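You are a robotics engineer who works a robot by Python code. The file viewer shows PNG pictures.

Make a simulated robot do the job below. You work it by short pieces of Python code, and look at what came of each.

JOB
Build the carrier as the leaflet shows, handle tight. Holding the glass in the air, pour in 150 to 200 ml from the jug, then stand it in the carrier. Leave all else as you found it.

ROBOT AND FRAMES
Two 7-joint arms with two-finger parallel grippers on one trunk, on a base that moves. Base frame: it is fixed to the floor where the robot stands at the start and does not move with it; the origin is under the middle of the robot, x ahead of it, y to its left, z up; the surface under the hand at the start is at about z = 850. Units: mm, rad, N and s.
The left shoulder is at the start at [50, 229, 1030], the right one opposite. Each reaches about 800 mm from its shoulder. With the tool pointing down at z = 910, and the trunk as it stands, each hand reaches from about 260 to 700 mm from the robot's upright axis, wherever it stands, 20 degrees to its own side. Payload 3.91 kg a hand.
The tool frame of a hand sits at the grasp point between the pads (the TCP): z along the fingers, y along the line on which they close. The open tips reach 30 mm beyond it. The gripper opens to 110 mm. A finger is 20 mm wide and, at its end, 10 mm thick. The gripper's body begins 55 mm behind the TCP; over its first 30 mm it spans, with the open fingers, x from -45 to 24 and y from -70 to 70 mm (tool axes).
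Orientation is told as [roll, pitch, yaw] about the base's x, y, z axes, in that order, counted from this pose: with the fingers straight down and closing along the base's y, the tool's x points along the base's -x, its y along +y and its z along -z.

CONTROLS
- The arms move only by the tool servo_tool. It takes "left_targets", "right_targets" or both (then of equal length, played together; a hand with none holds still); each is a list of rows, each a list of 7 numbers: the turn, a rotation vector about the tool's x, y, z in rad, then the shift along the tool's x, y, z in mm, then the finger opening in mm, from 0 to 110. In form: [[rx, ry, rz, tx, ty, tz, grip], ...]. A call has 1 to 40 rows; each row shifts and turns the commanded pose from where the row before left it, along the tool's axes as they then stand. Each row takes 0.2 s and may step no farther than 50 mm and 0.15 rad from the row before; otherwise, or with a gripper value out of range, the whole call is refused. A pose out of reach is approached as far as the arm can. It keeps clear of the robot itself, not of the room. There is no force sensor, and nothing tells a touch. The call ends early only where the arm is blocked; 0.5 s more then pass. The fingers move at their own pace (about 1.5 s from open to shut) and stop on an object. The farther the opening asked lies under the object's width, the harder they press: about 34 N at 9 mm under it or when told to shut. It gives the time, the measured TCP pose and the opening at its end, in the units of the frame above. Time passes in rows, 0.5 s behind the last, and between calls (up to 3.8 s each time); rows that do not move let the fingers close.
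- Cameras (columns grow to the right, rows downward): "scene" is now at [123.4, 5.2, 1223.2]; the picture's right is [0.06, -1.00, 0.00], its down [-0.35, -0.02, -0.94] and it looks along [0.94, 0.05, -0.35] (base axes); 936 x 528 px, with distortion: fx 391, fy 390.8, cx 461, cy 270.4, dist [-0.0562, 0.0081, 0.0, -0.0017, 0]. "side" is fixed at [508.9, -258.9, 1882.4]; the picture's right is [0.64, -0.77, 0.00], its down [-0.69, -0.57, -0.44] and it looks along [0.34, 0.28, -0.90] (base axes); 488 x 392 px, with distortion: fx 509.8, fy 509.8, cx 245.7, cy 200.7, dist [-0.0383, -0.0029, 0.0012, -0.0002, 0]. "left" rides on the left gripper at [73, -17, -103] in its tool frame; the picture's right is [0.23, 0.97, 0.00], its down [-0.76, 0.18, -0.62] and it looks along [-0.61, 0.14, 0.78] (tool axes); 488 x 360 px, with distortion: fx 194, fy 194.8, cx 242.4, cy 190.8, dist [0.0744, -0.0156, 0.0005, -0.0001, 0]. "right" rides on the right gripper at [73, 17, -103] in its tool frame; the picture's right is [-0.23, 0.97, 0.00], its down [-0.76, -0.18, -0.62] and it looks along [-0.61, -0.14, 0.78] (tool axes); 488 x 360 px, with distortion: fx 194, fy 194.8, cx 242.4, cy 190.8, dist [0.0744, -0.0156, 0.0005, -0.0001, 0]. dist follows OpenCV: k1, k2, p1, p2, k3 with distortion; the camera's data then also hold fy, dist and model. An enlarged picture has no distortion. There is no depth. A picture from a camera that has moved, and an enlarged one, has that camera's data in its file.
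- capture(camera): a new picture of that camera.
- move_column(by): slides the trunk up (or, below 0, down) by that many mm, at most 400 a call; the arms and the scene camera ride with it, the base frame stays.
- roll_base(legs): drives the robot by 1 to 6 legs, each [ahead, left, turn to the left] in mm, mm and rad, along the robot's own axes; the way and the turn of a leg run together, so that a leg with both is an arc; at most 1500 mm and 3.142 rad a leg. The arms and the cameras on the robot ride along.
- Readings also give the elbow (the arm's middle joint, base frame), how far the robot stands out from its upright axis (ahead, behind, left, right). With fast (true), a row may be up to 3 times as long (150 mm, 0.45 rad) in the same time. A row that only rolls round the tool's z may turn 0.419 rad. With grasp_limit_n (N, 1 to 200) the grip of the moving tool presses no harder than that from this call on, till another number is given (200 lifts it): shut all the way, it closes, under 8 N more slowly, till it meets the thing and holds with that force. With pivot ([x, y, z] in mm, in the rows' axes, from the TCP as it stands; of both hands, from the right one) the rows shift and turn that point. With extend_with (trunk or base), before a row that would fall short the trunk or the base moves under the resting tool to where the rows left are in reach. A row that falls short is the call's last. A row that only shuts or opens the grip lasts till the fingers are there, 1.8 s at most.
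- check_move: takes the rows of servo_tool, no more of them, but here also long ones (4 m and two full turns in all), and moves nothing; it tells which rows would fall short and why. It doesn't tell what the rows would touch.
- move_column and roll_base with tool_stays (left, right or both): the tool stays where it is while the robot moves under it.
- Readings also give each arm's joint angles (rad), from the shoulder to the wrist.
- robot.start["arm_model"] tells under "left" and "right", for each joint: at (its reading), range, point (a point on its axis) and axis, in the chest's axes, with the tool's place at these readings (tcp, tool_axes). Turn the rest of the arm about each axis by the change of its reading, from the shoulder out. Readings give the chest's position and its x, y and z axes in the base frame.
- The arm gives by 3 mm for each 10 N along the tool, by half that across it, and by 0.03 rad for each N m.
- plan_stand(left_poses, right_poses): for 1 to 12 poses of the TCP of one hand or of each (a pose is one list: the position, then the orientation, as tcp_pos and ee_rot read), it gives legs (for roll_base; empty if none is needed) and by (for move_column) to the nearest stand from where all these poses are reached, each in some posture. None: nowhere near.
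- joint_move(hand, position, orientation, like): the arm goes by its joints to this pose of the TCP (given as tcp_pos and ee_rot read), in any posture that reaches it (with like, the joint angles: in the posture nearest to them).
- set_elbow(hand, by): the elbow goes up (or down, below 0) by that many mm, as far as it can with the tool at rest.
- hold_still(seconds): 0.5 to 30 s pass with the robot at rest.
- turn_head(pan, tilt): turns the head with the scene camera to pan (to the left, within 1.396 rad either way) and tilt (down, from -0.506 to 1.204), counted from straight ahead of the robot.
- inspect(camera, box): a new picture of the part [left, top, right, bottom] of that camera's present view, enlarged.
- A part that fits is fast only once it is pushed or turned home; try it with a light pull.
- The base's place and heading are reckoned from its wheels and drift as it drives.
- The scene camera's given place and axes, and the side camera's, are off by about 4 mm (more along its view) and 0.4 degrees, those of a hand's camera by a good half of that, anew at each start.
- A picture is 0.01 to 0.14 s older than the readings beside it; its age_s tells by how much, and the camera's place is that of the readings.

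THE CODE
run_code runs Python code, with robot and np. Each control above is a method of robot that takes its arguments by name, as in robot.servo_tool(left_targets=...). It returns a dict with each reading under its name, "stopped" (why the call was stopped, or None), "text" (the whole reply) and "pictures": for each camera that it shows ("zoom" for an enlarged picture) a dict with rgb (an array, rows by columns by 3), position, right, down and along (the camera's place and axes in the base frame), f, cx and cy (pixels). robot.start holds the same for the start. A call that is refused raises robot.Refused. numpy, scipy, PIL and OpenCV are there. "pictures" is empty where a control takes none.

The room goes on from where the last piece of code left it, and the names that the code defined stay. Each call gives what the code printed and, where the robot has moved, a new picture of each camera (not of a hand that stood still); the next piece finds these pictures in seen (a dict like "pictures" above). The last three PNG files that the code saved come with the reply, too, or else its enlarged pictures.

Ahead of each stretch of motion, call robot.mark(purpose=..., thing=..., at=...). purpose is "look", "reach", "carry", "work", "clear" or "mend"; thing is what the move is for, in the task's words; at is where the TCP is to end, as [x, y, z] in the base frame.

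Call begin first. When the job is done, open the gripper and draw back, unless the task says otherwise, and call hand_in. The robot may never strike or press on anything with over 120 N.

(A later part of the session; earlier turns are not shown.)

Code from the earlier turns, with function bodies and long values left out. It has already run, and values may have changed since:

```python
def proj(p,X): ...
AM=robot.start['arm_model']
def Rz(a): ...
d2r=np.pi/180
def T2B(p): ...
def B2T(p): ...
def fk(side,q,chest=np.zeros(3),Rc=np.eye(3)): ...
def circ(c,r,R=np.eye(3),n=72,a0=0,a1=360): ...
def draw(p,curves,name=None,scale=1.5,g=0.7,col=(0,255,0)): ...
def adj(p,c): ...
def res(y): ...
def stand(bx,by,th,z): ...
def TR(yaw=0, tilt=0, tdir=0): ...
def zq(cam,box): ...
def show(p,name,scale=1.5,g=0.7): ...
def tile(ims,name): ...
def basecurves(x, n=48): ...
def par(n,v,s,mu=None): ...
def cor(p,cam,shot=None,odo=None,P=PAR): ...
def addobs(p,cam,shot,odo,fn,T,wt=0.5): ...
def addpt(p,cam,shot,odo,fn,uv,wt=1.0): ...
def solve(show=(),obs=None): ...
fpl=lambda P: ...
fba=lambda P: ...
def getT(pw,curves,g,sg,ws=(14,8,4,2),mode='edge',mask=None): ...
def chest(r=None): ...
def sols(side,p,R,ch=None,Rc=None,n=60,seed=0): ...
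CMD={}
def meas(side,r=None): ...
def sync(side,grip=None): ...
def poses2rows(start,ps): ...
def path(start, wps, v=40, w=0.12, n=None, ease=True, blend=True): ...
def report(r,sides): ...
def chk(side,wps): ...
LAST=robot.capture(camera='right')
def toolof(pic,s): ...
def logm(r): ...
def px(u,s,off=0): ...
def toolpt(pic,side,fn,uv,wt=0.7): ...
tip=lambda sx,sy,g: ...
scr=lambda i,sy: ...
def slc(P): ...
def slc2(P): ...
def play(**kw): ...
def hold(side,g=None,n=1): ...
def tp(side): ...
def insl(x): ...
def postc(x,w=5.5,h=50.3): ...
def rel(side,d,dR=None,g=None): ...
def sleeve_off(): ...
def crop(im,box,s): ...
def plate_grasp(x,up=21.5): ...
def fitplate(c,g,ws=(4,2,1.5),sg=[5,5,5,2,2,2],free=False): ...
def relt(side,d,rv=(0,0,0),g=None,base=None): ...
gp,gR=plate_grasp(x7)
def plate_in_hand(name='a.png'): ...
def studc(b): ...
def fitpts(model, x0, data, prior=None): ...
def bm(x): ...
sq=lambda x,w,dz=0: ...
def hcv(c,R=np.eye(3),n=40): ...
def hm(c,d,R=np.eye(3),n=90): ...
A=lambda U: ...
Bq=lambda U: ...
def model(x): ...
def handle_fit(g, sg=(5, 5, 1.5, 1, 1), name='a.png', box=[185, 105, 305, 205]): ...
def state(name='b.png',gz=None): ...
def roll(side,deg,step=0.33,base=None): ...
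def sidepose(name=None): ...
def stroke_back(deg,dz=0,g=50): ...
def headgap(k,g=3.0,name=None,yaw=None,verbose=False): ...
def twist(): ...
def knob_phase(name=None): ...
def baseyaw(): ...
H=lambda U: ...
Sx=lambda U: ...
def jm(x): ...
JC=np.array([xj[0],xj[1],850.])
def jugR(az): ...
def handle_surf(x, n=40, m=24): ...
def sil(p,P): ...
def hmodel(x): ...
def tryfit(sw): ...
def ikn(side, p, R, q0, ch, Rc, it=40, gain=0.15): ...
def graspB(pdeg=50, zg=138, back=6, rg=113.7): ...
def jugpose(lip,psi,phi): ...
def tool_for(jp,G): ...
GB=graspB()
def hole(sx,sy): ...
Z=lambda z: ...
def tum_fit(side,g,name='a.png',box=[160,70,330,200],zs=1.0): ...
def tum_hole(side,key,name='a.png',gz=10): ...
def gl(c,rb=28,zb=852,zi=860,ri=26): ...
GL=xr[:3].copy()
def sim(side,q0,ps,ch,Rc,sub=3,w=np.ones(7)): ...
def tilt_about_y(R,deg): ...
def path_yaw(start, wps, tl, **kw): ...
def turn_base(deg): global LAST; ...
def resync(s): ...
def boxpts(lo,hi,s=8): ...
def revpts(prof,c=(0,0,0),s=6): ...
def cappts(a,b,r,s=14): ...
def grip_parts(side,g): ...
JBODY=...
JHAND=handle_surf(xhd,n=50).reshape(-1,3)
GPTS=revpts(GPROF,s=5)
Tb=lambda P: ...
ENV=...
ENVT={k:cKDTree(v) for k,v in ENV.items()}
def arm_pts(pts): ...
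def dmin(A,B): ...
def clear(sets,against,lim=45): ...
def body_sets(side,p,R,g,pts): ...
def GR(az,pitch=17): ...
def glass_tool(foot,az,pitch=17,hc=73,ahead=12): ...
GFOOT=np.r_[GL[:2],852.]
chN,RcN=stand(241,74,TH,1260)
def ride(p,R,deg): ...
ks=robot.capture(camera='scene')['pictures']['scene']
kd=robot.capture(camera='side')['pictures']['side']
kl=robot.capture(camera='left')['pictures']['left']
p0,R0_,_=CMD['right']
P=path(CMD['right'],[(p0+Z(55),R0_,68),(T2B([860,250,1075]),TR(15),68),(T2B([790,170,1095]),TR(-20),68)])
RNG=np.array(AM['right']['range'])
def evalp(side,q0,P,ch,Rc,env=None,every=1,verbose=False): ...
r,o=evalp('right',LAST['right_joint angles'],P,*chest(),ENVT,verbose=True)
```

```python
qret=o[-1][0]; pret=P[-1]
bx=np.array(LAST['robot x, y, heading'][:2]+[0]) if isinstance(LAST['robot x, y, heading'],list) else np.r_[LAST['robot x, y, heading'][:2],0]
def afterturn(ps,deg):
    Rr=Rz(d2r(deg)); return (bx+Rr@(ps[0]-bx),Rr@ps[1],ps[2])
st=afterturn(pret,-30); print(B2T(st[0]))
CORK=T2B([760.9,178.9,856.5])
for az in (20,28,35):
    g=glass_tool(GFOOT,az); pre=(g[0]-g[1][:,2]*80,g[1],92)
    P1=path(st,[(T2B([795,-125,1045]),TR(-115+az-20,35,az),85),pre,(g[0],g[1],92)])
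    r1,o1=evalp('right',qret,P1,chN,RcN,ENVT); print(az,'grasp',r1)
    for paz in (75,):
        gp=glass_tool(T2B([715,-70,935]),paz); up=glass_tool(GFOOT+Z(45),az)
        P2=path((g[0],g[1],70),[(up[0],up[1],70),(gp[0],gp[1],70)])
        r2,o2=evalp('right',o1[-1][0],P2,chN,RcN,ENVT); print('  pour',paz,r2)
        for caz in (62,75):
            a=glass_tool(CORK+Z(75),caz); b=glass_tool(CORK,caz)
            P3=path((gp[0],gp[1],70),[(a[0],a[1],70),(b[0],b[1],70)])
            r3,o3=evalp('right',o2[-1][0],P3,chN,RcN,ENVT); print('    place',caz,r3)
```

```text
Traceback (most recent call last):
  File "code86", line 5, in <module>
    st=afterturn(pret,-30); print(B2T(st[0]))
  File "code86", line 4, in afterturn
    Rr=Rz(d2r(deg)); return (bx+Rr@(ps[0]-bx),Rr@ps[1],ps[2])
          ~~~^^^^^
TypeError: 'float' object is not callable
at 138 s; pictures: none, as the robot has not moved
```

```python
def afterturn(ps,deg):
    Rr=Rz(d2r*deg); return (bx+Rr@(ps[0]-bx),Rr@ps[1],ps[2])
print(Rz(0.1))
st=afterturn(pret,-30); print(B2T(st[0]))
CORK=T2B([760.9,178.9,856.5])
for az in (20,28,35):
    g=glass_tool(GFOOT,az); pre=(g[0]-g[1][:,2]*80,g[1],92)
    P1=path(st,[(T2B([795,-125,1045]),TR(-115+az-20,35,az),85),pre,(g[0],g[1],92)])
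    r1,o1=evalp('right',qret,P1,chN,RcN,ENVT); print(az,'grasp',r1)
    for paz in (75,):
        gp=glass_tool(T2B([715,-70,935]),paz); up=glass_tool(GFOOT+Z(45),az)
        P2=path((g[0],g[1],70),[(up[0],up[1],70),(gp[0],gp[1],70)])
        r2,o2=evalp('right',o1[-1][0],P2,chN,RcN,ENVT); print('  pour',paz,r2)
        for caz in (62,75):
            a=glass_tool(CORK+Z(75),caz); b=glass_tool(CORK,caz)
            P3=path((gp[0],gp[1],70),[(a[0],a[1],70),(b[0],b[1],70)])
            r3,o3=evalp('right',o2[-1][0],P3,chN,RcN,ENVT); print('    place',caz,r3)
```

```text
[[ 1.  -0.1  0. ]
 [ 0.1  1.   0. ]
 [ 0.   0.   1. ]]
[ 764.41 -118.43 1095.  ]
20 grasp {'q': array([ 0.56,  0.17, -0.46,  1.09, -2.76,  0.28, -0.  ]), 'marg': array([1.45, 0.57, 1.4 , 0.65, 0.03, 0.21, 1.62]), 'err': np.float64(0.1), 'er': np.float64(0.0), 'dq': array([0.17, 0.23, 0.27, 0.19, 0.13, 0.1 , 0.22]), 'q6min': np.float64(0.28), 'elbow': array([ 478., -191., 1009.]), 'worst': {'rF-wall': 27, 'rB-tray': 33}, 'n': 23}
  pour 75 {'q': array([ 0.38,  0.92, -0.59,  1.73, -1.01,  0.83, -1.31]), 'marg': array([1.53, 0.58, 1.66, 0.78, 0.08, 1.17, 1.69]), 'err': np.float64(0.1), 'er': np.float64(0.0), 'dq': array([0.08, 0.14, 0.18, 0.09, 0.41, 0.12, 0.31]), 'q6min': np.float64(0.3), 'elbow': array([ 396., -389., 1083.]), 'worst': {'rF-wall': 30}, 'n': 11}
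    place 62 {'q': array([ 0.66,  0.33, -1.14,  1.43, -1.95,  0.24, -0.48]), 'marg': array([1.57, 0.73, 1.43, 0.75, 0.67, 1.23, 1.76]), 'err': np.float64(0.1), 'er': np.float64(0.0), 'dq': array([0.08, 0.09, 0.11, 0.08, 0.17, 0.1 , 0.17]), 'q6min': np.float64(0.24), 'elbow': array([ 491., -230., 1029.]), 'worst': {'rF-carr': 9, 'rB-carr': 6, 'rB-tray': 37}, 'n': 12}
    place 75 {'q': array([ 0.63,  0.26, -0.95,  1.27, -1.39,  0.57, -1.2 ]), 'marg': array([1.58, 0.66, 1.55, 0.78, 1.32, 1.21, 1.75]), 'err': np.float64(0.1), 'er': np.float64(0.0), 'dq': array([0.08, 0.1 , 0.1 , 0.09, 0.12, 0.07, 0.15]), 'q6min': np.float64(0.55), 'elbow': array([ 491., -210., 1022.]), 'worst': {'rF-carr': 9, 'rB-carr': 12, 'rB-tray': 38}, 'n': 12}
28 grasp {'q': array([ 0.74,  0.39, -0.92,  1.04, -2.44,  0.11,  0.1 ]), 'marg': array([1.62, 0.79, 1.4 , 0.69, 0.27, 0.21, 1.61]), 'err': np.float64(0.1), 'er': np.float64(0.0), 'dq': array([0.12, 0.1 , 0.1 , 0.19, 0.08, 0.11, 0.12]), 'q6min': np.float64(0.11), 'elbow': array([ 510., -248., 1052.]), 'worst': {'rF-wall': 21, 'rB-tray': 33}, 'n': 22}
  pour 75 {'q': array([ 1.76,  0.94, -2.51,  1.73, -2.48, -0.67,  0.62]), 'marg': array([1.21, 0.8 , 0.06, 0.78, 0.38, 1.34, 2.38]), 'err': np.float64(0.1), 'er': np.float64(0.0), 'dq': array([0.35, 0.13, 0.61, 0.11, 0.4 , 0.28, 0.25]), 'q6min': np.float64(0.08), 'elbow': array([ 500., -389., 1281.]), 'worst': {'rF-wall': 26}, 'n': 10}
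    place 62 {'q': array([ 0.83,  0.38, -1.4 ,  1.43, -2.35,  0.09,  0.11]), 'marg': array([1.25, 0.78, 0.12, 0.75, 0.44, 1.41, 2.42]), 'err': np.float64(0.1), 'er': np.float64(0.0), 'dq': array([0.16, 0.07, 0.22, 0.08, 0.12, 0.15, 0.12]), 'q6min': np.float64(0.05), 'elbow': array([ 522., -243., 1063.]), 'worst': {'rF-carr': 9, 'rB-carr': 6, 'rB-tray': 37}, 'n': 12}
    place 75 {'q': array([ 1.29,  0.29, -2.08,  1.27, -2.19, -0.37,  0.42]), 'marg': array([1.24, 0.69, 0.11, 0.78, 0.43, 1.39, 2.41]), 'err': np.float64(0.1), 'er': np.float64(0.0), 'dq': array([0.07, 0.1 , 0.1 , 0.09, 0.08, 0.09, 0.05]), 'q6min': np.float64(0.26), 'elbow': array([ 589., -216., 1168.]), 'worst': {'rF-carr': 9, 'rB-carr': 12, 'rB-tray': 38}, 'n': 12}
35 grasp {'q': array([ 0.73,  0.36, -0.81,  0.96, -1.39,  0.24, -1.06]), 'marg': array([1.62, 0.76, 1.4 , 0.73, 0.84, 0.21, 1.61]), 'err': np.float64(0.1), 'er': np.float64(0.0), 'dq': array([0.1 , 0.14, 0.11, 0.18, 0.24, 0.12, 0.34]), 'q6min': np.float64(0.14), 'elbow': array([ 510., -242., 1050.]), 'worst': {'rF-wall': 16, 'rB-tray': 33}, 'n': 21}
  pour 75 {'q': array([ 0.41,  0.95, -0.65,  1.73, -0.96,  0.8 , -1.34]), 'marg': array([1.57, 0.83, 1.52, 0.78, 1.14, 1.2 , 1.66]), 'err': np.float64(0.1), 'er': np.float64(0.0), 'dq': array([0.09, 0.1 , 0.13, 0.13, 0.33, 0.13, 0.41]), 'q6min': np.float64(0.16), 'elbow': array([ 399., -394., 1091.]), 'worst': {'rF-wall': 23}, 'n': 10}
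    place 62 {'q': array([ 0.71,  0.35, -1.21,  1.43, -1.99,  0.19, -0.38]), 'marg': array([1.61, 0.75, 1.35, 0.75, 0.65, 1.26, 1.73]), 'err': np.float64(0.1), 'er': np.float64(0.0), 'dq': array([0.09, 0.09, 0.11, 0.08, 0.19, 0.11, 0.2 ]), 'q6min': np.float64(0.19), 'elbow': array([ 501., -235., 1039.]), 'worst': {'rF-carr': 9, 'rB-carr': 6, 'rB-tray': 37}, 'n': 12}
    place 75 {'q': array([ 0.66,  0.27, -1.  ,  1.27, -1.34,  0.54, -1.21]), 'marg': array([1.61, 0.68, 1.49, 0.78, 1.37, 1.24, 1.72]), 'err': np.float64(0.1), 'er': np.float64(0.0), 'dq': array([0.08, 0.1 , 0.1 , 0.09, 0.12, 0.07, 0.15]), 'q6min': np.float64(0.51), 'elbow': array([ 496., -214., 1027.]), 'worst': {'rF-carr': 9, 'rB-carr': 12, 'rB-tray': 38}, 'n': 12}
at 138 s; pictures: none, as the robot has not moved
```

```python
best=[]
for az in (34,38):
  g=glass_tool(GFOOT,az); pre=(g[0]-g[1][:,2]*75,g[1],88)
  for yaw in (-90,-110):
    for tl,td in ((35,60),(45,60),(45,80)):
        P1=path(st,[(T2B([815,-125,1025]),TR(yaw,tl,td),80),pre,(g[0],g[1],88)])
        r1,o1=evalp('right',qret,P1,chN,RcN,ENVT,every=2); print(az,yaw,tl,td,r1['q'],r1['q6min'],r1['dq'].max(),r1['marg'].min(),r1['worst'],r1['n'])
```

```text
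34 -90 35 60 [ 0.72  0.36 -0.79  0.97 -1.49  0.23 -0.97] 0.19 0.28 0.22 {'rF-wall': 18, 'rB-tray': 33} 21
34 -90 45 60 [ 0.72  0.36 -0.79  0.97 -1.49  0.23 -0.97] 0.19 0.28 0.22 {'rF-wall': 18, 'rB-tray': 33} 21
34 -90 45 80 [ 0.73  0.36 -0.81  0.97 -1.47  0.22 -0.98] 0.18 0.3 0.21 {'rF-wall': 18, 'rB-tray': 33} 21
34 -110 35 60 [ 0.74  0.37 -0.83  0.97 -1.45  0.21 -0.98] 0.16 0.32 0.21 {'rF-wall': 18, 'rB-tray': 33} 21
34 -110 45 60 [ 0.73  0.36 -0.81  0.97 -1.46  0.22 -0.98] 0.17 0.3 0.21 {'rF-wall': 18, 'rB-tray': 33} 21
34 -110 45 80 [ 0.73  0.36 -0.81  0.97 -1.46  0.22 -0.98] 0.17 0.31 0.2 {'rF-wall': 32, 'rB-tray': 37} 22
38 -90 35 60 [ 0.7   0.31 -0.65  0.92 -1.41  0.37 -1.19] 0.31 0.18 0.22 {'rF-wall': 29, 'rB-tray': 37} 20
38 -90 45 60 [ 0.71  0.31 -0.66  0.92 -1.4   0.37 -1.19] 0.3 0.18 0.22 {'rF-wall': 29, 'rB-tray': 37} 20
38 -90 45 80 [ 0.71  0.32 -0.67  0.92 -1.38  0.36 -1.19] 0.29 0.18 0.21 {'rF-wall': 16, 'rB-tray': 33} 21
38 -110 35 60 [ 0.7   0.31 -0.65  0.92 -1.41  0.37 -1.19] 0.31 0.18 0.2 {'rF-wall': 16, 'rB-tray': 33} 21
38 -110 45 60 [ 0.71  0.31 -0.66  0.92 -1.4   0.37 -1.19] 0.31 0.18 0.21 {'rF-wall': 29, 'rB-tray': 37} 20
38 -110 45 80 [ 0.71  0.31 -0.66  0.92 -1.4   0.37 -1.19] 0.31 0.18 0.2 {'rF-wall': 16, 'rB-tray': 33} 21
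at 138 s; pictures: none, as the robot has not moved
```

```python
stL=afterturn(CMD['left'],-30); print(B2T(stL[0]))
qL=LAST['left_joint angles']
jp0=(JC,jugR(87)); gj=tool_for(jp0,GB); print(B2T(gj[0]),gj[1])
preJ=(gj[0]-gj[1][:,2]*90,gj[1],40)
PL=path(stL,[(T2B([725,260,1250]),TR(70,5,0),80),(T2B([755,330,1150]),TR(140,25,0),55),preJ,(gj[0],gj[1],40)],w=0.14)
r,oL=evalp('left',qL,PL,chN,RcN,ENVT,verbose=True); print(r)
print(type(JBODY),np.shape(JBODY),np.shape(JHAND),np.shape(GPTS))
b=body_sets('left',gj[0],gj[1],40,oL[-1][1]); print({k:np.shape(v) for k,v in b.items()})
```

```text
[ 704.73  199.36 1280.78]
[852.87 358.63 992.6 ] [[ 0.74 -0.28  0.62]
 [-0.21 -0.96 -0.18]
 [ 0.64  0.   -0.77]]
0 [ 706.  202. 1281.] [ 1.94  0.46 -1.42  1.45 -1.26  1.9  -2.02] {'lB-shelf': 43}
1 [ 707.  208. 1280.] [ 1.94  0.48 -1.43  1.46 -1.27  1.89 -1.91] {'lB-shelf': 43}
2 [ 709.  215. 1278.] [ 1.95  0.5  -1.45  1.47 -1.27  1.88 -1.79] {'lB-shelf': 43}
3 [ 712.  222. 1275.] [ 1.95  0.53 -1.46  1.49 -1.28  1.86 -1.67] {'lB-shelf': 43}
4 [ 714.  229. 1271.] [ 1.95  0.55 -1.47  1.5  -1.28  1.84 -1.55] {'lB-shelf': 43}
5 [ 716.  236. 1267.] [ 1.95  0.57 -1.49  1.51 -1.29  1.83 -1.42] {'lB-shelf': 43}
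6 [ 719.  243. 1262.] [ 1.95  0.59 -1.5   1.53 -1.3   1.81 -1.3 ] {'lB-shelf': 45}
7 [ 721.  250. 1257.] [ 1.95  0.61 -1.52  1.54 -1.31  1.79 -1.18] {}
8 [ 724.  257. 1252.] [ 1.95  0.62 -1.54  1.55 -1.33  1.78 -1.06] {}
9 [ 727.  264. 1247.] [ 1.95  0.65 -1.55  1.57 -1.34  1.75 -0.94] {}
10 [ 729.  272. 1240.] [ 1.94  0.7  -1.55  1.61 -1.37  1.7  -0.82] {}
11 [ 732.  280. 1231.] [ 1.93  0.74 -1.56  1.65 -1.4   1.65 -0.69] {}
12 [ 734.  288. 1221.] [ 1.92  0.78 -1.57  1.69 -1.43  1.6  -0.57] {}
13 [ 737.  295. 1210.] [ 1.9   0.82 -1.59  1.73 -1.48  1.55 -0.44] {}
14 [ 740.  303. 1198.] [ 1.88  0.85 -1.6   1.76 -1.53  1.5  -0.31] {}
15 [ 743.  311. 1186.] [ 1.86  0.88 -1.62  1.8  -1.58  1.45 -0.17] {}
16 [ 747.  318. 1173.] [ 1.84  0.91 -1.63  1.83 -1.64  1.41 -0.03] {}
17 [ 752.  325. 1159.] [ 1.82  0.93 -1.65  1.85 -1.71  1.37  0.11] {}
18 [ 757.  332. 1146.] [ 1.79  0.95 -1.66  1.86 -1.77  1.32  0.25] {}
19 [ 762.  339. 1132.] [ 1.75  0.98 -1.67  1.88 -1.84  1.25  0.38] {}
20 [ 768.  346. 1116.] [ 1.7   1.01 -1.67  1.89 -1.91  1.17  0.51] {}
21 [ 775.  353. 1099.] [ 1.65  1.03 -1.68  1.89 -2.    1.09  0.66] {}
22 [ 785.  358. 1080.] [ 1.59  1.04 -1.69  1.88 -2.1   1.02  0.81] {}
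23 [ 797.  362. 1058.] [ 1.52  1.02 -1.69  1.84 -2.2   0.95  0.96] {}
24 [ 819.  362. 1030.] [ 1.47  0.96 -1.71  1.72 -2.23  0.88  0.95] {'lA-leaf': 37}
25 [ 841.  360. 1006.] [ 1.43  0.88 -1.72  1.6  -2.23  0.81  0.94] {'lA-leaf': 22}
26 [853. 359. 993.] [ 1.41  0.84 -1.72  1.53 -2.23  0.78  0.92] {'lF-carr': 39, 'lA-leaf': 16}
{'q': array([ 1.41,  0.84, -1.72,  1.53, -2.23,  0.78,  0.92]), 'marg': array([1.01, 0.87, 0.84, 0.62, 0.63, 0.1 , 0.98]), 'err': np.float64(0.1), 'er': np.float64(0.0), 'dq': array([0.07, 0.07, 0.02, 0.12, 0.1 , 0.08, 0.16]), 'q6min': np.float64(0.78), 'elbow': array([ 493.,  530., 1221.]), 'worst': {'lB-shelf': 43, 'lA-leaf': 16, 'lF-carr': 39}, 'n': 27}
<class 'numpy.ndarray'> (3079, 3) (1200, 3) (833, 3)
{'lF': (616, 3), 'lB': (1831, 3), 'lA': (1480, 3)}
at 138 s; pictures: none, as the robot has not moved
```

```python
f=fk('right',LAST['right_joint angles'],*chest()); print(len(f))
pts=f[2] if len(f)>2 else None
oo=sim('right',LAST['right_joint angles'],[tuple(CMD['right'])],*chest()); pts=oo[0][1]
b=body_sets('right',CMD['right'][0],CMD['right'][1],57,pts)
A=b['rA']; print(A[:3],B2T(pts[3]))
AB=np.array([T2B(a) for a in A]) if np.linalg.norm(A.mean(0)-B2T(pts[3]))<np.linalg.norm(A.mean(0)-pts[3]) else A
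e,w_=pts[3],pts[5]; u=(w_-e)/np.linalg.norm(w_-e); s=(AB-e)@u; d=np.linalg.norm((AB-e)-np.outer(s,u),axis=1)
for s0 in range(0,340,40): 
    m=(s>s0)&(s<s0+40)&(d<70); print(s0,d[m].max().round() if m.any() else None,end='; ')
print(np.linalg.norm(w_-e))
draw(cor(ks,'scene'),[AB],'a.png',1.5); draw(cor(kd,'side',None,'odo0'),[AB],'b.png',2.2)
Lf=ENVT['leaf']; print(type(Lf))
```

```text
4
[[ 314.33 -189.69 1275.5 ]
 [ 314.3  -189.38 1275.52]
 [ 314.3  -189.09 1275.63]] [ 685.07    1.15 1177.25]
0 65.0; 40 56.0; 80 56.0; 120 48.0; 160 44.0; 200 44.0; 240 44.0; 280 44.0; 320 38.0; 300.7135495324296
<class 'scipy.spatial._ckdtree.cKDTree'>
at 138 s; pictures: a.png, b.png
```

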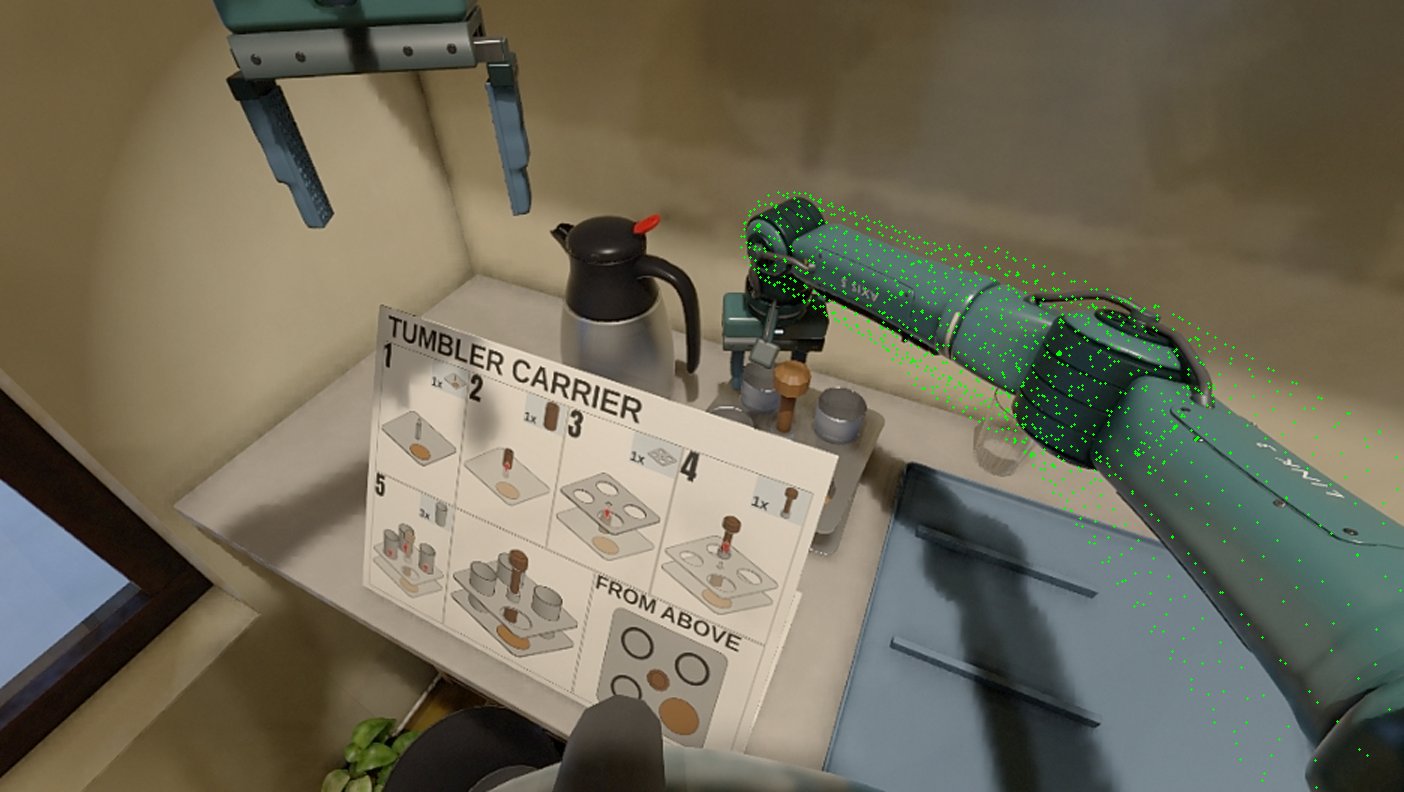

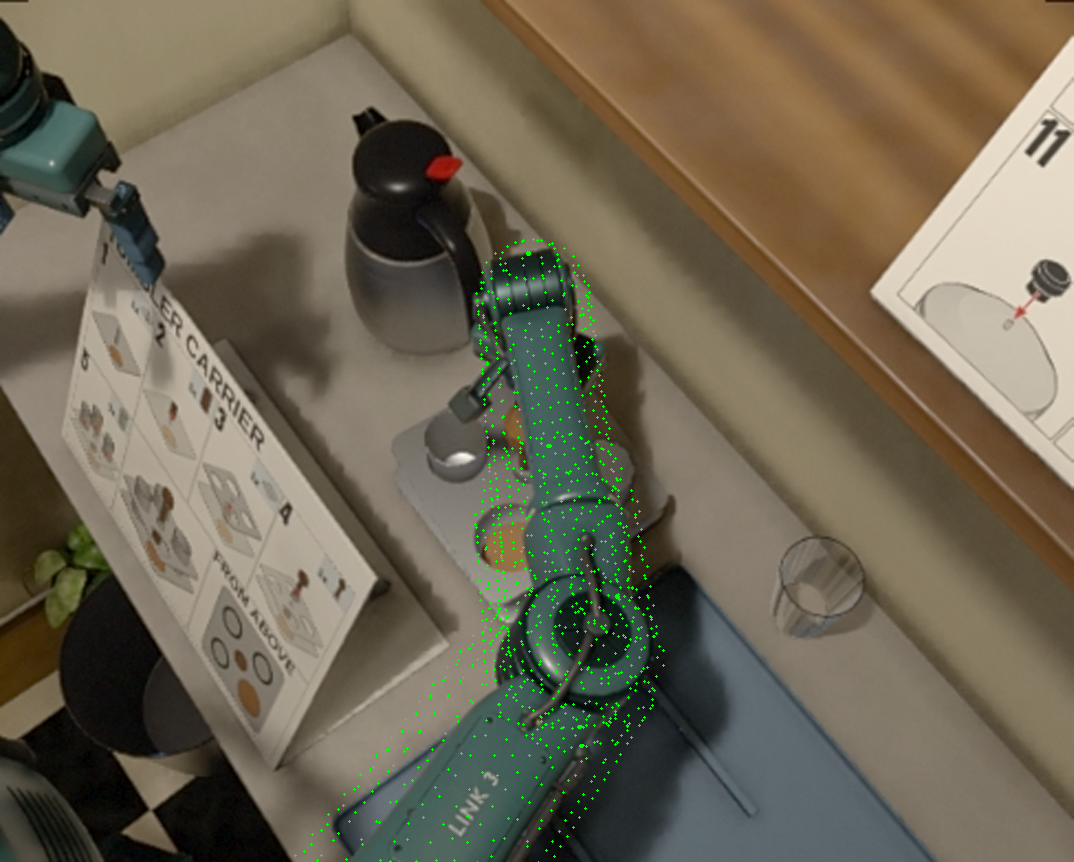

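```python
from scipy.spatial import cKDTree
def jugpath(jps,G,g=0,start=None,**kw):
    wp=[(*tool_for(j,G),g) for j in jps]
    return path(start,wp,**kw)
def jug_of(ps,G):
    Rj=ps[1]@G[1].T; return (ps[0]-Rj@G[0],Rj)
def jcloud(j): 
    X=np.vstack([JBODY,JHAND])@j[1].T+j[0]; return X
def jat(x,y,z,az): return (T2B([x,y,z]),jugR(az))
def run_pour(lipT,psi,paz,lipup=50,phis=(0,20,40,60,75,90),verbose=False):
    lip=np.array(lipT,float)
    jps=[jat(862.7,472,900,87),jat(850,440,1030,80),jat(810,300,1050,55),jat(740,110,1035,25),jugpose(lip+[0,0,lipup],psi,0)]
    PJ=jugpath(jps,GB,0,(gj[0],gj[1],0),w=0.1)
    r,oo=evalp('left',oL[-1][0],PJ,chN,RcN,ENVT,every=2); print('carry',r)
    print('  jug',{k:min(round(dmin(jcloud(jug_of(p,GB)),ENVT[k])) for p in PJ[2::2]) for k in ENVT})
    q=oo[-1][0]; cur=PJ[-1]
    gp=glass_tool(T2B(lip+[8*np.cos(psi*d2r),8*np.sin(psi*d2r),-25-102]),paz)
    P2=path((gR[0],gR[1],70),[(*glass_tool(GFOOT+Z(45),38),70),(gp[0],gp[1],70)])
    r2,o2=evalp('right',qRg,P2,chN,RcN,ENVT,every=2); print('right',r2)
    RS=body_sets('right',gp[0],gp[1],70,o2[-1][1]); RS['glass']=GPTS+T2B(lip+[8*np.cos(psi*d2r),8*np.sin(psi*d2r),-25-102])
    for phi in phis:
        j=jugpose(lip+[0,0,lipup*max(0,1-phi/45)],psi,phi); Pp=jugpath([j],GB,0,cur) if phi>0 else [cur]
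        r,oo=evalp('left',q,Pp,chN,RcN,ENVT,every=3); q=oo[-1][0]; cur=Pp[-1]
        LS=body_sets('left',cur[0],cur[1],14,oo[-1][1]); LS['jug']=jcloud(j)
        print(phi,r['q'],r['err'],r['elbow'],B2T(cur[0]).round(),r['worst'],clear(LS,RS),clear({'jug':LS['jug']},ENVT))
gR=glass_tool(GFOOT,38); preG=(gR[0]-gR[1][:,2]*75,gR[1],88)
P1=path(st,[(T2B([815,-125,1025]),TR(-100,40,60),80),preG,(gR[0],gR[1],88)]); r1,o1=evalp('right',qret,P1,chN,RcN); qRg=o1[-1][0]
print(GPTS.min(0),GPTS.max(0))
run_pour([720,-60,1060],0,85)
```

```text
[-36.97 -36.88   0.  ] [ 36.97  36.88 100.  ]
carry {'q': array([ 1.43,  0.2 , -1.76,  2.02, -2.01,  0.77,  0.34]), 'marg': array([1.21, 0.61, 0.81, 0.38, 0.66, 0.93, 2.1 ]), 'err': np.float64(0.1), 'er': np.float64(0.0), 'dq': array([0.08, 0.07, 0.06, 0.07, 0.1 , 0.08, 0.08]), 'q6min': np.float64(0.77), 'elbow': array([ 585.,  359., 1213.]), 'worst': {'lA-leaf': 29}, 'n': 22}
  jug {'leaf': 39, 'carr': 34, 'tray': 27, 'wall': 69, 'shelf': 151}
right {'q': array([ 0.49,  0.77, -0.56,  1.54, -1.05,  1.12, -1.37]), 'marg': array([1.64, 0.77, 1.79, 0.96, 1.31, 0.89, 1.63]), 'err': np.float64(0.0), 'er': np.float64(0.0), 'dq': array([0.07, 0.07, 0.07, 0.12, 0.14, 0.15, 0.2 ]), 'q6min': np.float64(0.35), 'elbow': array([ 429., -356., 1064.]), 'worst': {'rF-wall': 21}, 'n': 10}
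0 [ 1.43  0.2  -1.76  2.02 -2.01  0.77  0.34] 0.1 [ 585.  359. 1213.] [ 534.  -56. 1024.] {} {'jug-rF': 1, 'jug-rB': 1, 'jug-glass': 1} {'jug-tray': 12}
20 [ 1.43  0.23 -1.62  1.96 -1.48  0.81  0.15] 0.1 [ 585.  366. 1217.] [ 516.  -56. 1070.] {} {'jug-rF': 1, 'jug-rB': 5, 'jug-glass': 7} {'jug-tray': 7}
40 [ 1.37  0.22 -1.46  1.8  -1.07  0.99  0.04] 0.1 [ 582.  363. 1200.] [ 522.  -56. 1119.] {'lA-leaf': 44} {'jug-rF': 9, 'jug-rB': 10, 'jug-glass': 19} {'jug-tray': 26}
60 [ 1.34  0.16 -1.32  1.56 -0.76  1.2   0.05] 0.1 [ 584.  346. 1194.] [ 552.  -56. 1178.] {'lA-leaf': 37} {'jug-rF': 26, 'jug-rB': 17, 'jug-glass': 22} {}
75 [ 1.33  0.09 -1.25  1.32 -0.57  1.36  0.11] 0.1 [ 586.  323. 1194.] [ 588.  -56. 1217.] {'lA-leaf': 36} {'jug-rF': 35, 'jug-rB': 27, 'jug-glass': 25} {}
90 [ 1.34 -0.02 -1.2   1.03 -0.41  1.52  0.19] 0.1 [ 587.  292. 1196.] [ 634.  -56. 1246.] {'lA-leaf': 36} {'jug-rF': 39, 'jug-rB': 23, 'jug-glass': 29} {}
at 138 s; pictures: none, as the robot has not moved
```

```python
p0,R0_,_=CMD['right']
robot.mark(purpose='clear',thing='third tumbler',at=list(map(float,T2B([790,170,1095]))))
s0=(p0,R0_,69)
P=[s0]+path(s0,[(p0+Z(55),R0_,69),(T2B([860,250,1075]),TR(15),72),(T2B([790,170,1095]),TR(-25),80)])
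play(right=P,grasp_limit_n=15)
print(LAST['right_joint angles'])
```

```text
right t 141.9 T [ 790.99  170.61 1093.9 ] err [ 0.99  0.61 -1.1 ] rot err(deg) [-0.13  0.12 -0.1 ] grip 79.9 
  q [ 1.42  0.67 -1.26  1.51 -1.71  1.78 -1.33] elbow [ 714. -114. 1224.] chest [ 250.3   18.3 1257.7]
[1.417, 0.665, -1.257, 1.513, -1.707, 1.784, -1.335]
at 142 s; pictures: scene, right, side
```

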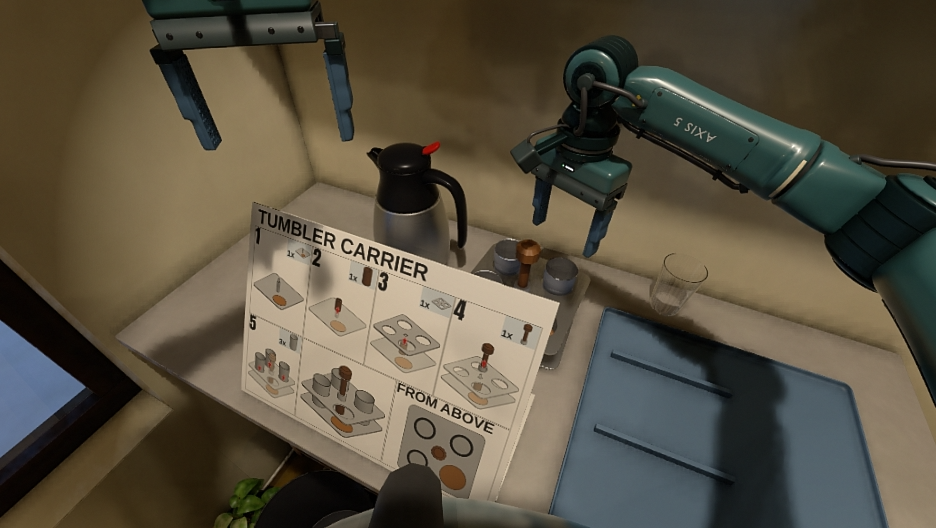

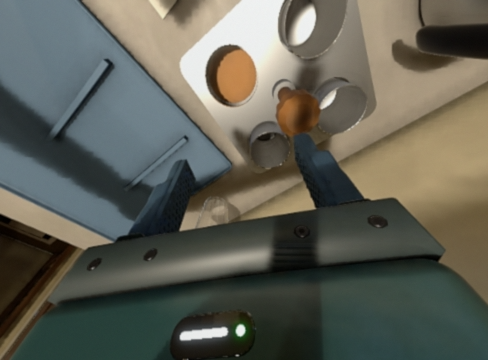

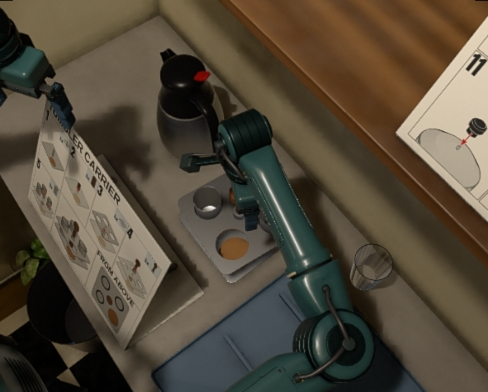

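```python
REF={}
REF['r_carr']=zq('right',[170,0,390,180]); REF['s_carr']=zq('scene',[470,220,600,330]); REF['s_glass']=zq('scene',[630,240,730,325]); REF['s_jug']=zq('scene',[350,130,490,280])
REF['r_jug']=zq('right',[380,0,488,90])
kn=circ(T2B([814.3,220.6,1014.2]),13)
a=draw(cor(REF['r_carr'],'right'),[kn,circ(T2B([760.9,178.9-2.4,906]),34.4)],'a.png',1.3)
a=draw(cor(REF['s_glass'],'scene'),[circ(GL,37.2),circ(GFOOT,27)],None,0.8); b=draw(cor(REF['s_carr'],'scene'),[kn],None,0.8); tile([a,b],'b.png')
jj=(JC,jugR(87)); draw(cor(REF['s_jug'],'scene'),[JHAND[::4]@jj[1].T+jj[0]],'c.png',1.3)
```

```text
at 142 s; pictures: a.png, b.png, c.png
```

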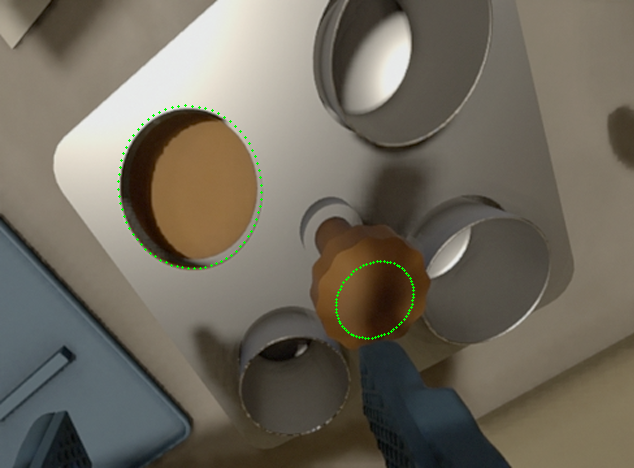

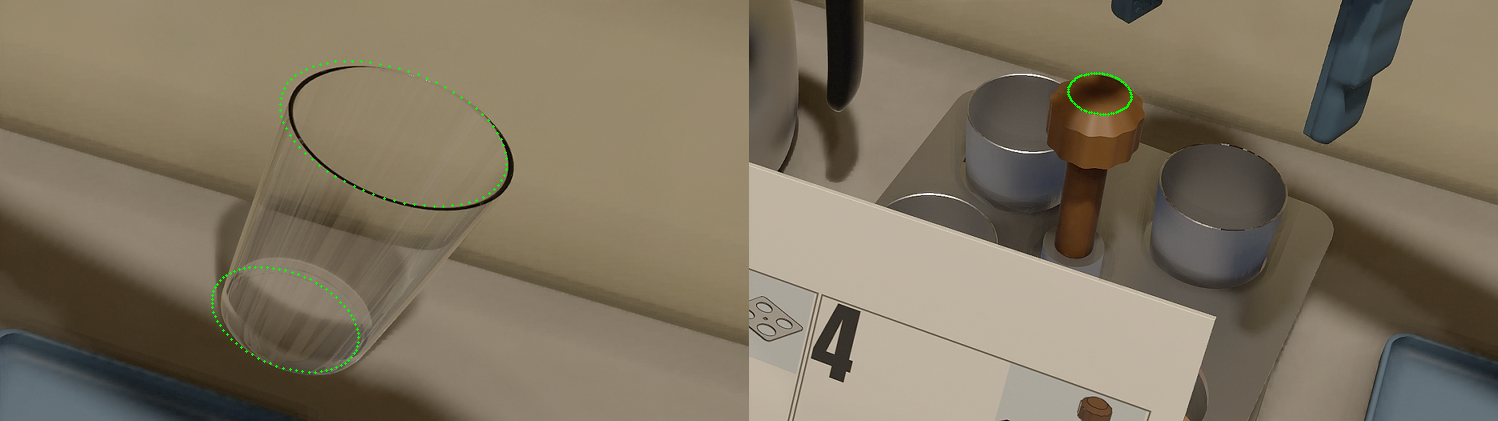

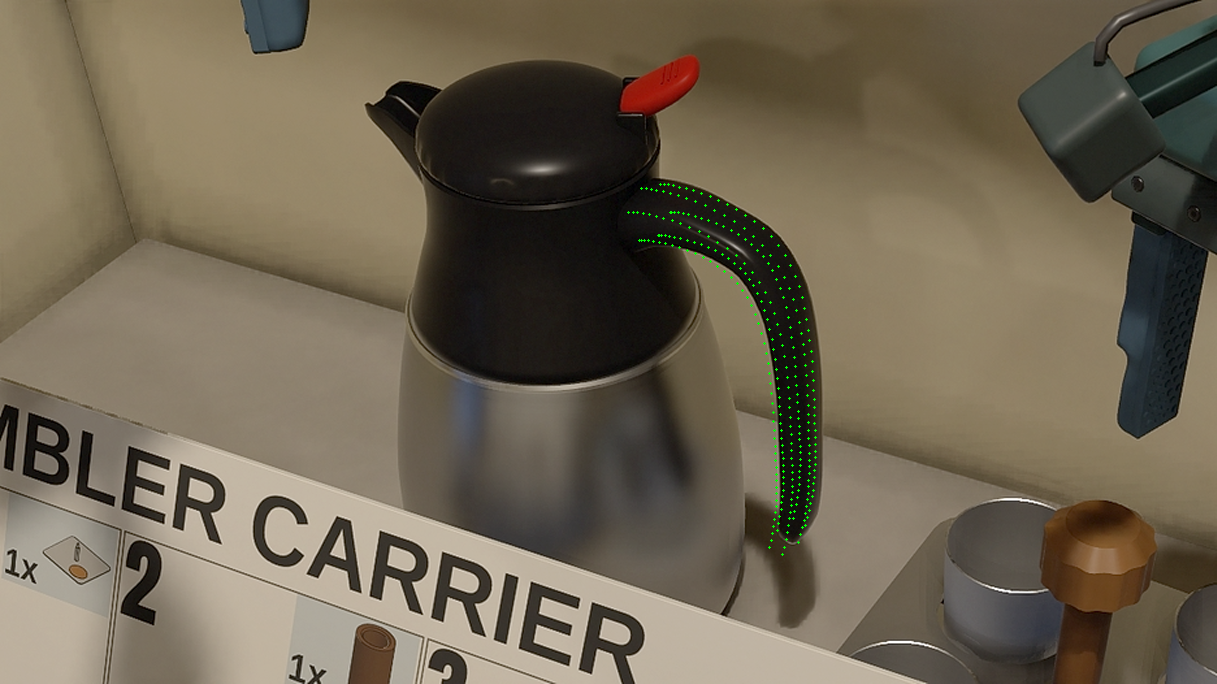

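```python
robot.mark(purpose='reach',thing='glass',at=list(map(float,gR[0])))
turn_base(-30)
print(LAST['text'])
resync('left'); resync('right'); print(B2T(CMD['left'][0]),B2T(CMD['right'][0]))
```

```text
base [242.98  75.8    0.  ] 1.827322994948947 None
left t 143.6 T [ 704.12  199.71 1282.  ] err [-4.41 -2.65  1.22] rot err(deg) [ 0.23 -0.04  0.13] grip 109.7 
  q [ 1.94  0.46 -1.42  1.45 -1.26  1.92 -2.07] elbow [ 544.  433. 1366.] chest [ 250.4   17.8 1257.6]
right t 143.6 T [ 765.77 -116.22 1094.6 ] err [-2.94 -0.88 -0.4 ] rot err(deg) [-0.02  0.33 -0.04] grip 79.9 
  q [ 1.42  0.67 -1.26  1.51 -1.71  1.78 -1.34] elbow [ 558. -324. 1226.] chest [ 250.4   17.8 1257.6]
clock: 143.6
left_tcp_pos: [731.0, 36.2, 1282.0]
left_ee_rot: [0.001, 0.0, -0.197]
left_grip_width: 109.7
left_joint angles: [1.941, 0.461, -1.419, 1.45, -1.262, 1.916, -2.07]
left_elbow: [627.8, 299.8, 1366.4]
right_tcp_pos: [720.0, -285.5, 1094.6]
right_ee_rot: [-0.005, 0.003, -1.186]
right_grip_width: 79.9
right_joint angles: [1.415, 0.667, -1.257, 1.515, -1.707, 1.784, -1.337]
right_elbow: [470.3, -441.3, 1225.5]
trunk travel left (down, up): [-478.0, 25.0]
robot x, y, heading: [253.8, 19.2, -0.195]
stands out: [579.0, 295.0, 415.0, 477.0]
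chest position: [250.4, 17.8, 1257.6]
chest axes: [[0.9809, -0.1947, 0.0001], [0.1947, 0.9809, 0.0007], [-0.0002, -0.0007, 1.0]]
head pan, tilt: [-0.12, 0.78]
[ 703.7   199.39 1281.4 ] [ 765.45 -115.5  1094.62]
at 144 s; pictures: scene, right, left, side
```

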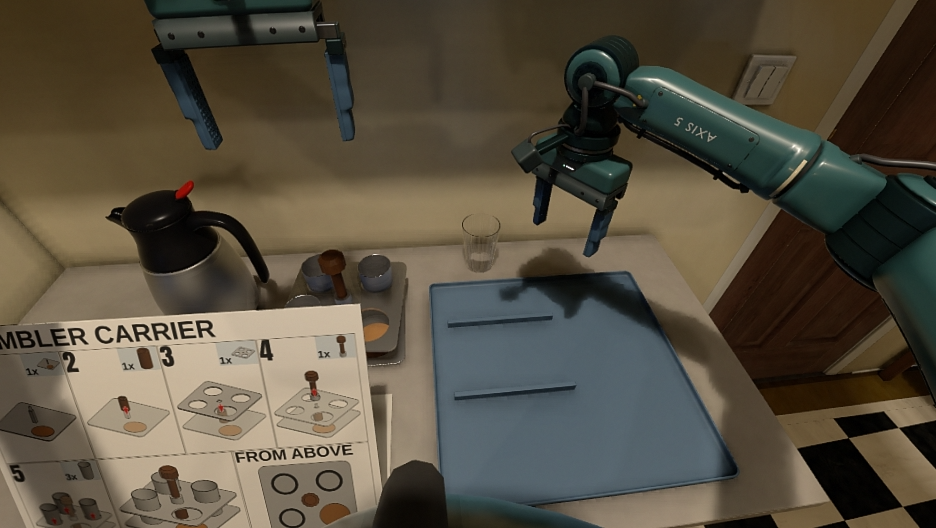

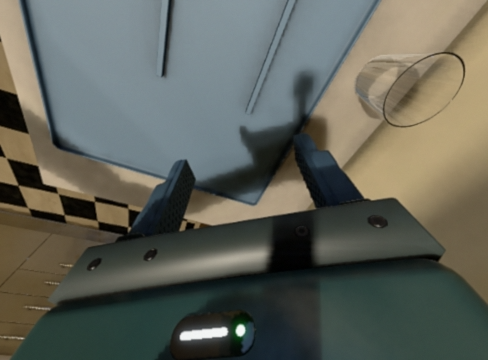

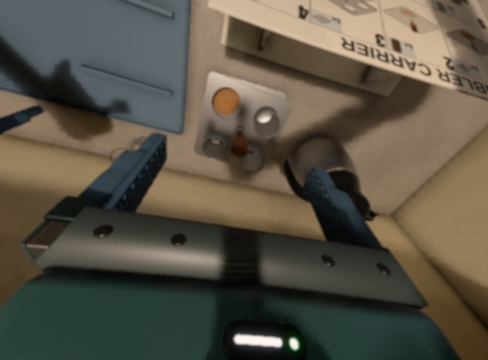

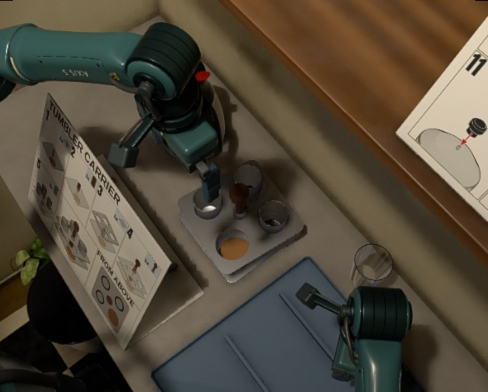

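```python
N={}
N['s_glass']=zq('scene',[440,200,525,285]); N['s_carr']=zq('scene',[275,235,420,370]); N['s_jug']=zq('scene',[95,170,290,320]); N['r_glass']=zq('right',[340,30,480,145])
N['l_carr']=zq('left',[185,60,305,185]); N['l_jug']=zq('left',[270,125,390,235])
a=draw(cor(N['s_glass'],'scene'),[circ(GL,37.2),circ(GFOOT,27)],None,0.9); b=draw(cor(N['r_glass'],'right'),[circ(GL,37.2),circ(GFOOT,27)],None,1.3); tile([a,b],'a.png')
kn=circ(T2B([814.4,223,1014.2]),13); ho=circ(T2B([760.9,178.9,906]),34.4)
a=draw(cor(N['s_carr'],'scene'),[kn,ho],None,0.9); b=draw(cor(N['l_carr'],'left'),[kn,ho],None,1.5); tile([a,b],'b.png')
H=JHAND[::4]@jj[1].T+jj[0]
a=draw(cor(N['s_jug'],'scene'),[H],None,0.9); b=draw(cor(N['l_jug'],'left'),[H],None,1.5); tile([a,b],'c.png')
```

```text
at 144 s; pictures: a.png, b.png, c.png
```

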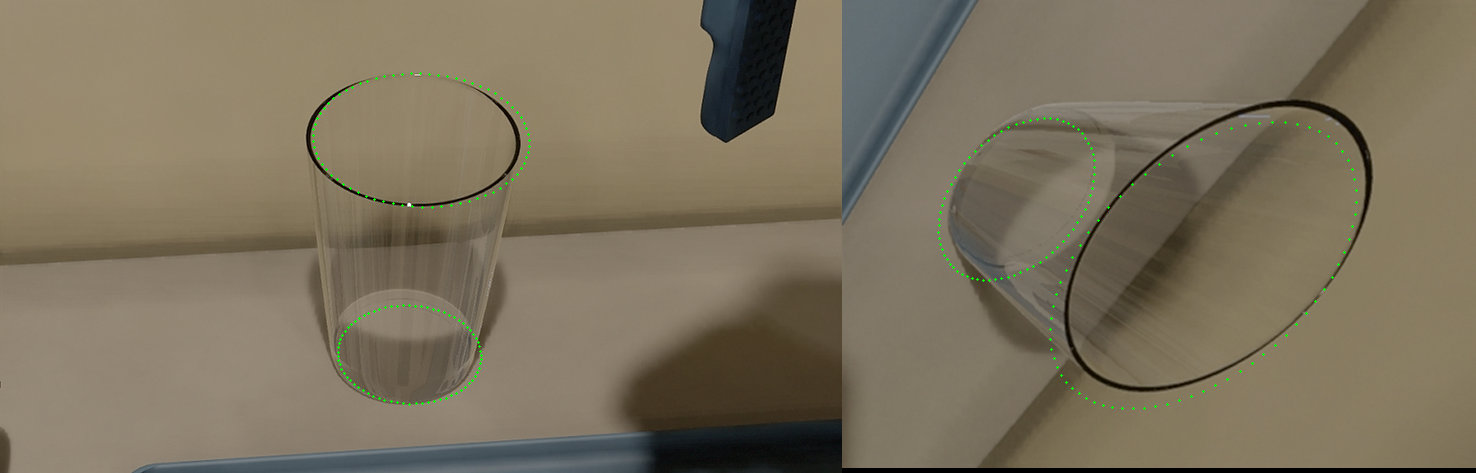

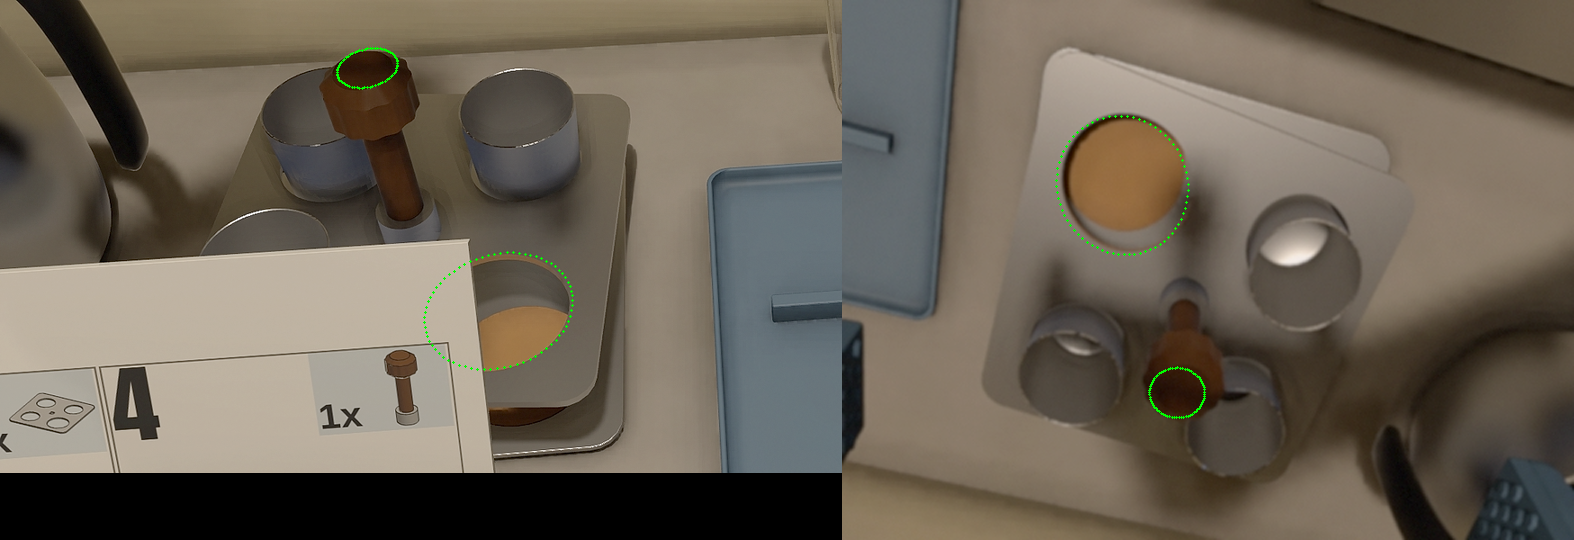

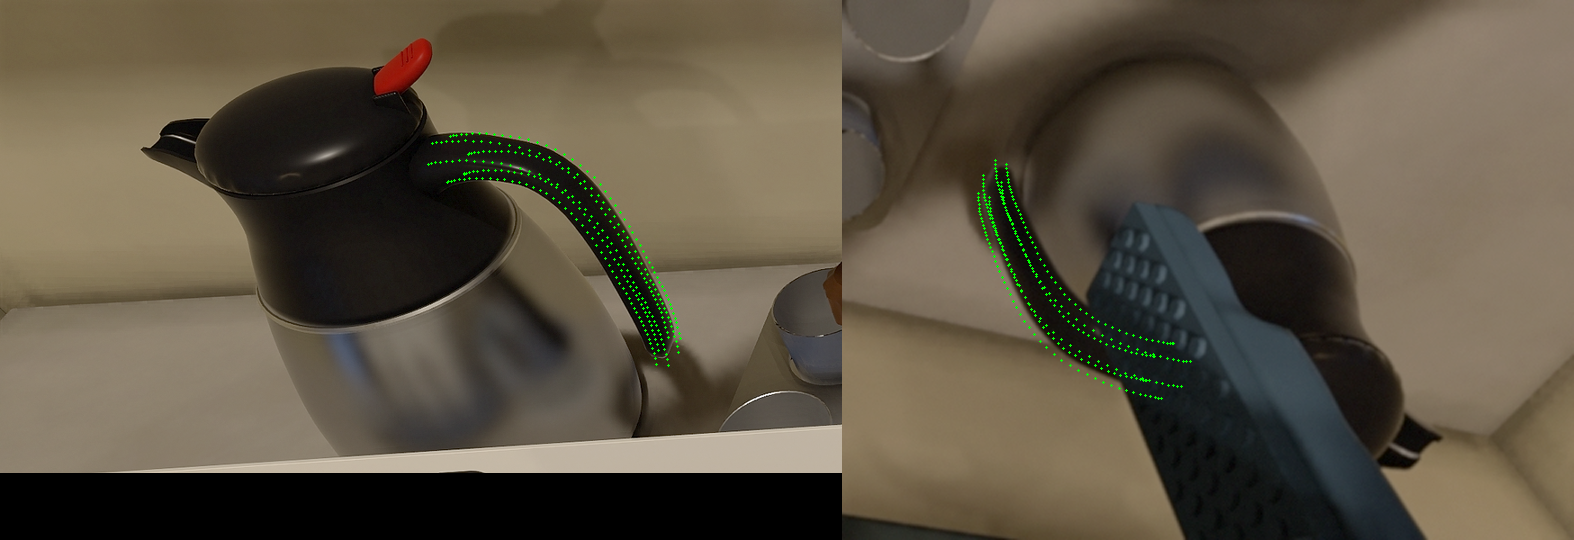

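```python
from scipy.ndimage import map_coordinates, gaussian_filter
from scipy.optimize import least_squares
def ridge(p,P,w=20,sgn=-1,sig=1.2):
    uv=proj(p,P); t=np.gradient(uv,axis=0); t/=np.linalg.norm(t,axis=1)[:,None]; n=np.c_[-t[:,1],t[:,0]]
    g=gaussian_filter(p['rgb'].astype(float).mean(2),sig); s=np.arange(-w,w+.01,.25)
    X=uv[:,None,:]+s[None,:,None]*n[:,None,:]
    v=map_coordinates(g,[X[...,1],X[...,0]],order=1,mode='nearest'); v=sgn*(v-gaussian_filter(v,(0,24)))
    i=v.argmax(1); return uv+s[i][:,None]*n, n, v.max(1)
def fit_rim(pics,c0,r=36.15,fixz=None,ws=(22,8,4),R=np.eye(3),thr=6):
    x=np.array(c0,float)
    for w in ws:
        data=[(p,*ridge(p,circ(x,r,R),w)) for p in pics]
        def res(x):
            o=[]
            for p,uv,n,st_ in data:
                m=st_>thr; o.append((((proj(p,circ(x,r,R))-uv)*n).sum(1))[m])
            if fixz is not None: o.append([(x[2]-fixz)*20])
            return np.concatenate(o)
        s=least_squares(res,x,loss='soft_l1'); x=s.x
    print(B2T(x).round(1),'res',np.median(np.abs(s.fun)).round(2),len(s.fun)); return x
a=fit_rim([cor(N['s_glass'],'scene')],GL+T2B([1,3,0])); b=fit_rim([cor(N['r_glass'],'right')],GL+T2B([2,4,0])); 
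a=fit_rim([cor(N['s_glass'],'scene')],a,fixz=954.2); b=fit_rim([cor(N['r_glass'],'right')],b,fixz=954.2)
for i in range(3):
    p1=zq('scene',[440,200,525,285]); p2=zq('right',[340,30,480,145]); c=fit_rim([cor(p1,'scene')],a,fixz=954.2); c=fit_rim([cor(p2,'right')],b,fixz=954.2)
```

```text
[943.6 -27.3 954.5] res 0.24 62
[943.  -25.1 954.2] res 0.23 72
[943.9 -27.4 954.2] res 0.22 63
[943.1 -25.1 954.2] res 0.24 73
[943.9 -27.4 954.2] res 0.22 63
[943.1 -25.1 954.2] res 0.24 73
[943.9 -27.4 954.2] res 0.21 63
[943.1 -25.1 954.2] res 0.24 73
[943.9 -27.4 954.2] res 0.22 63
[943.1 -25.1 954.2] res 0.25 73
at 144 s; pictures: 335_zoom.png, 336_zoom.png, 337_zoom.png
```

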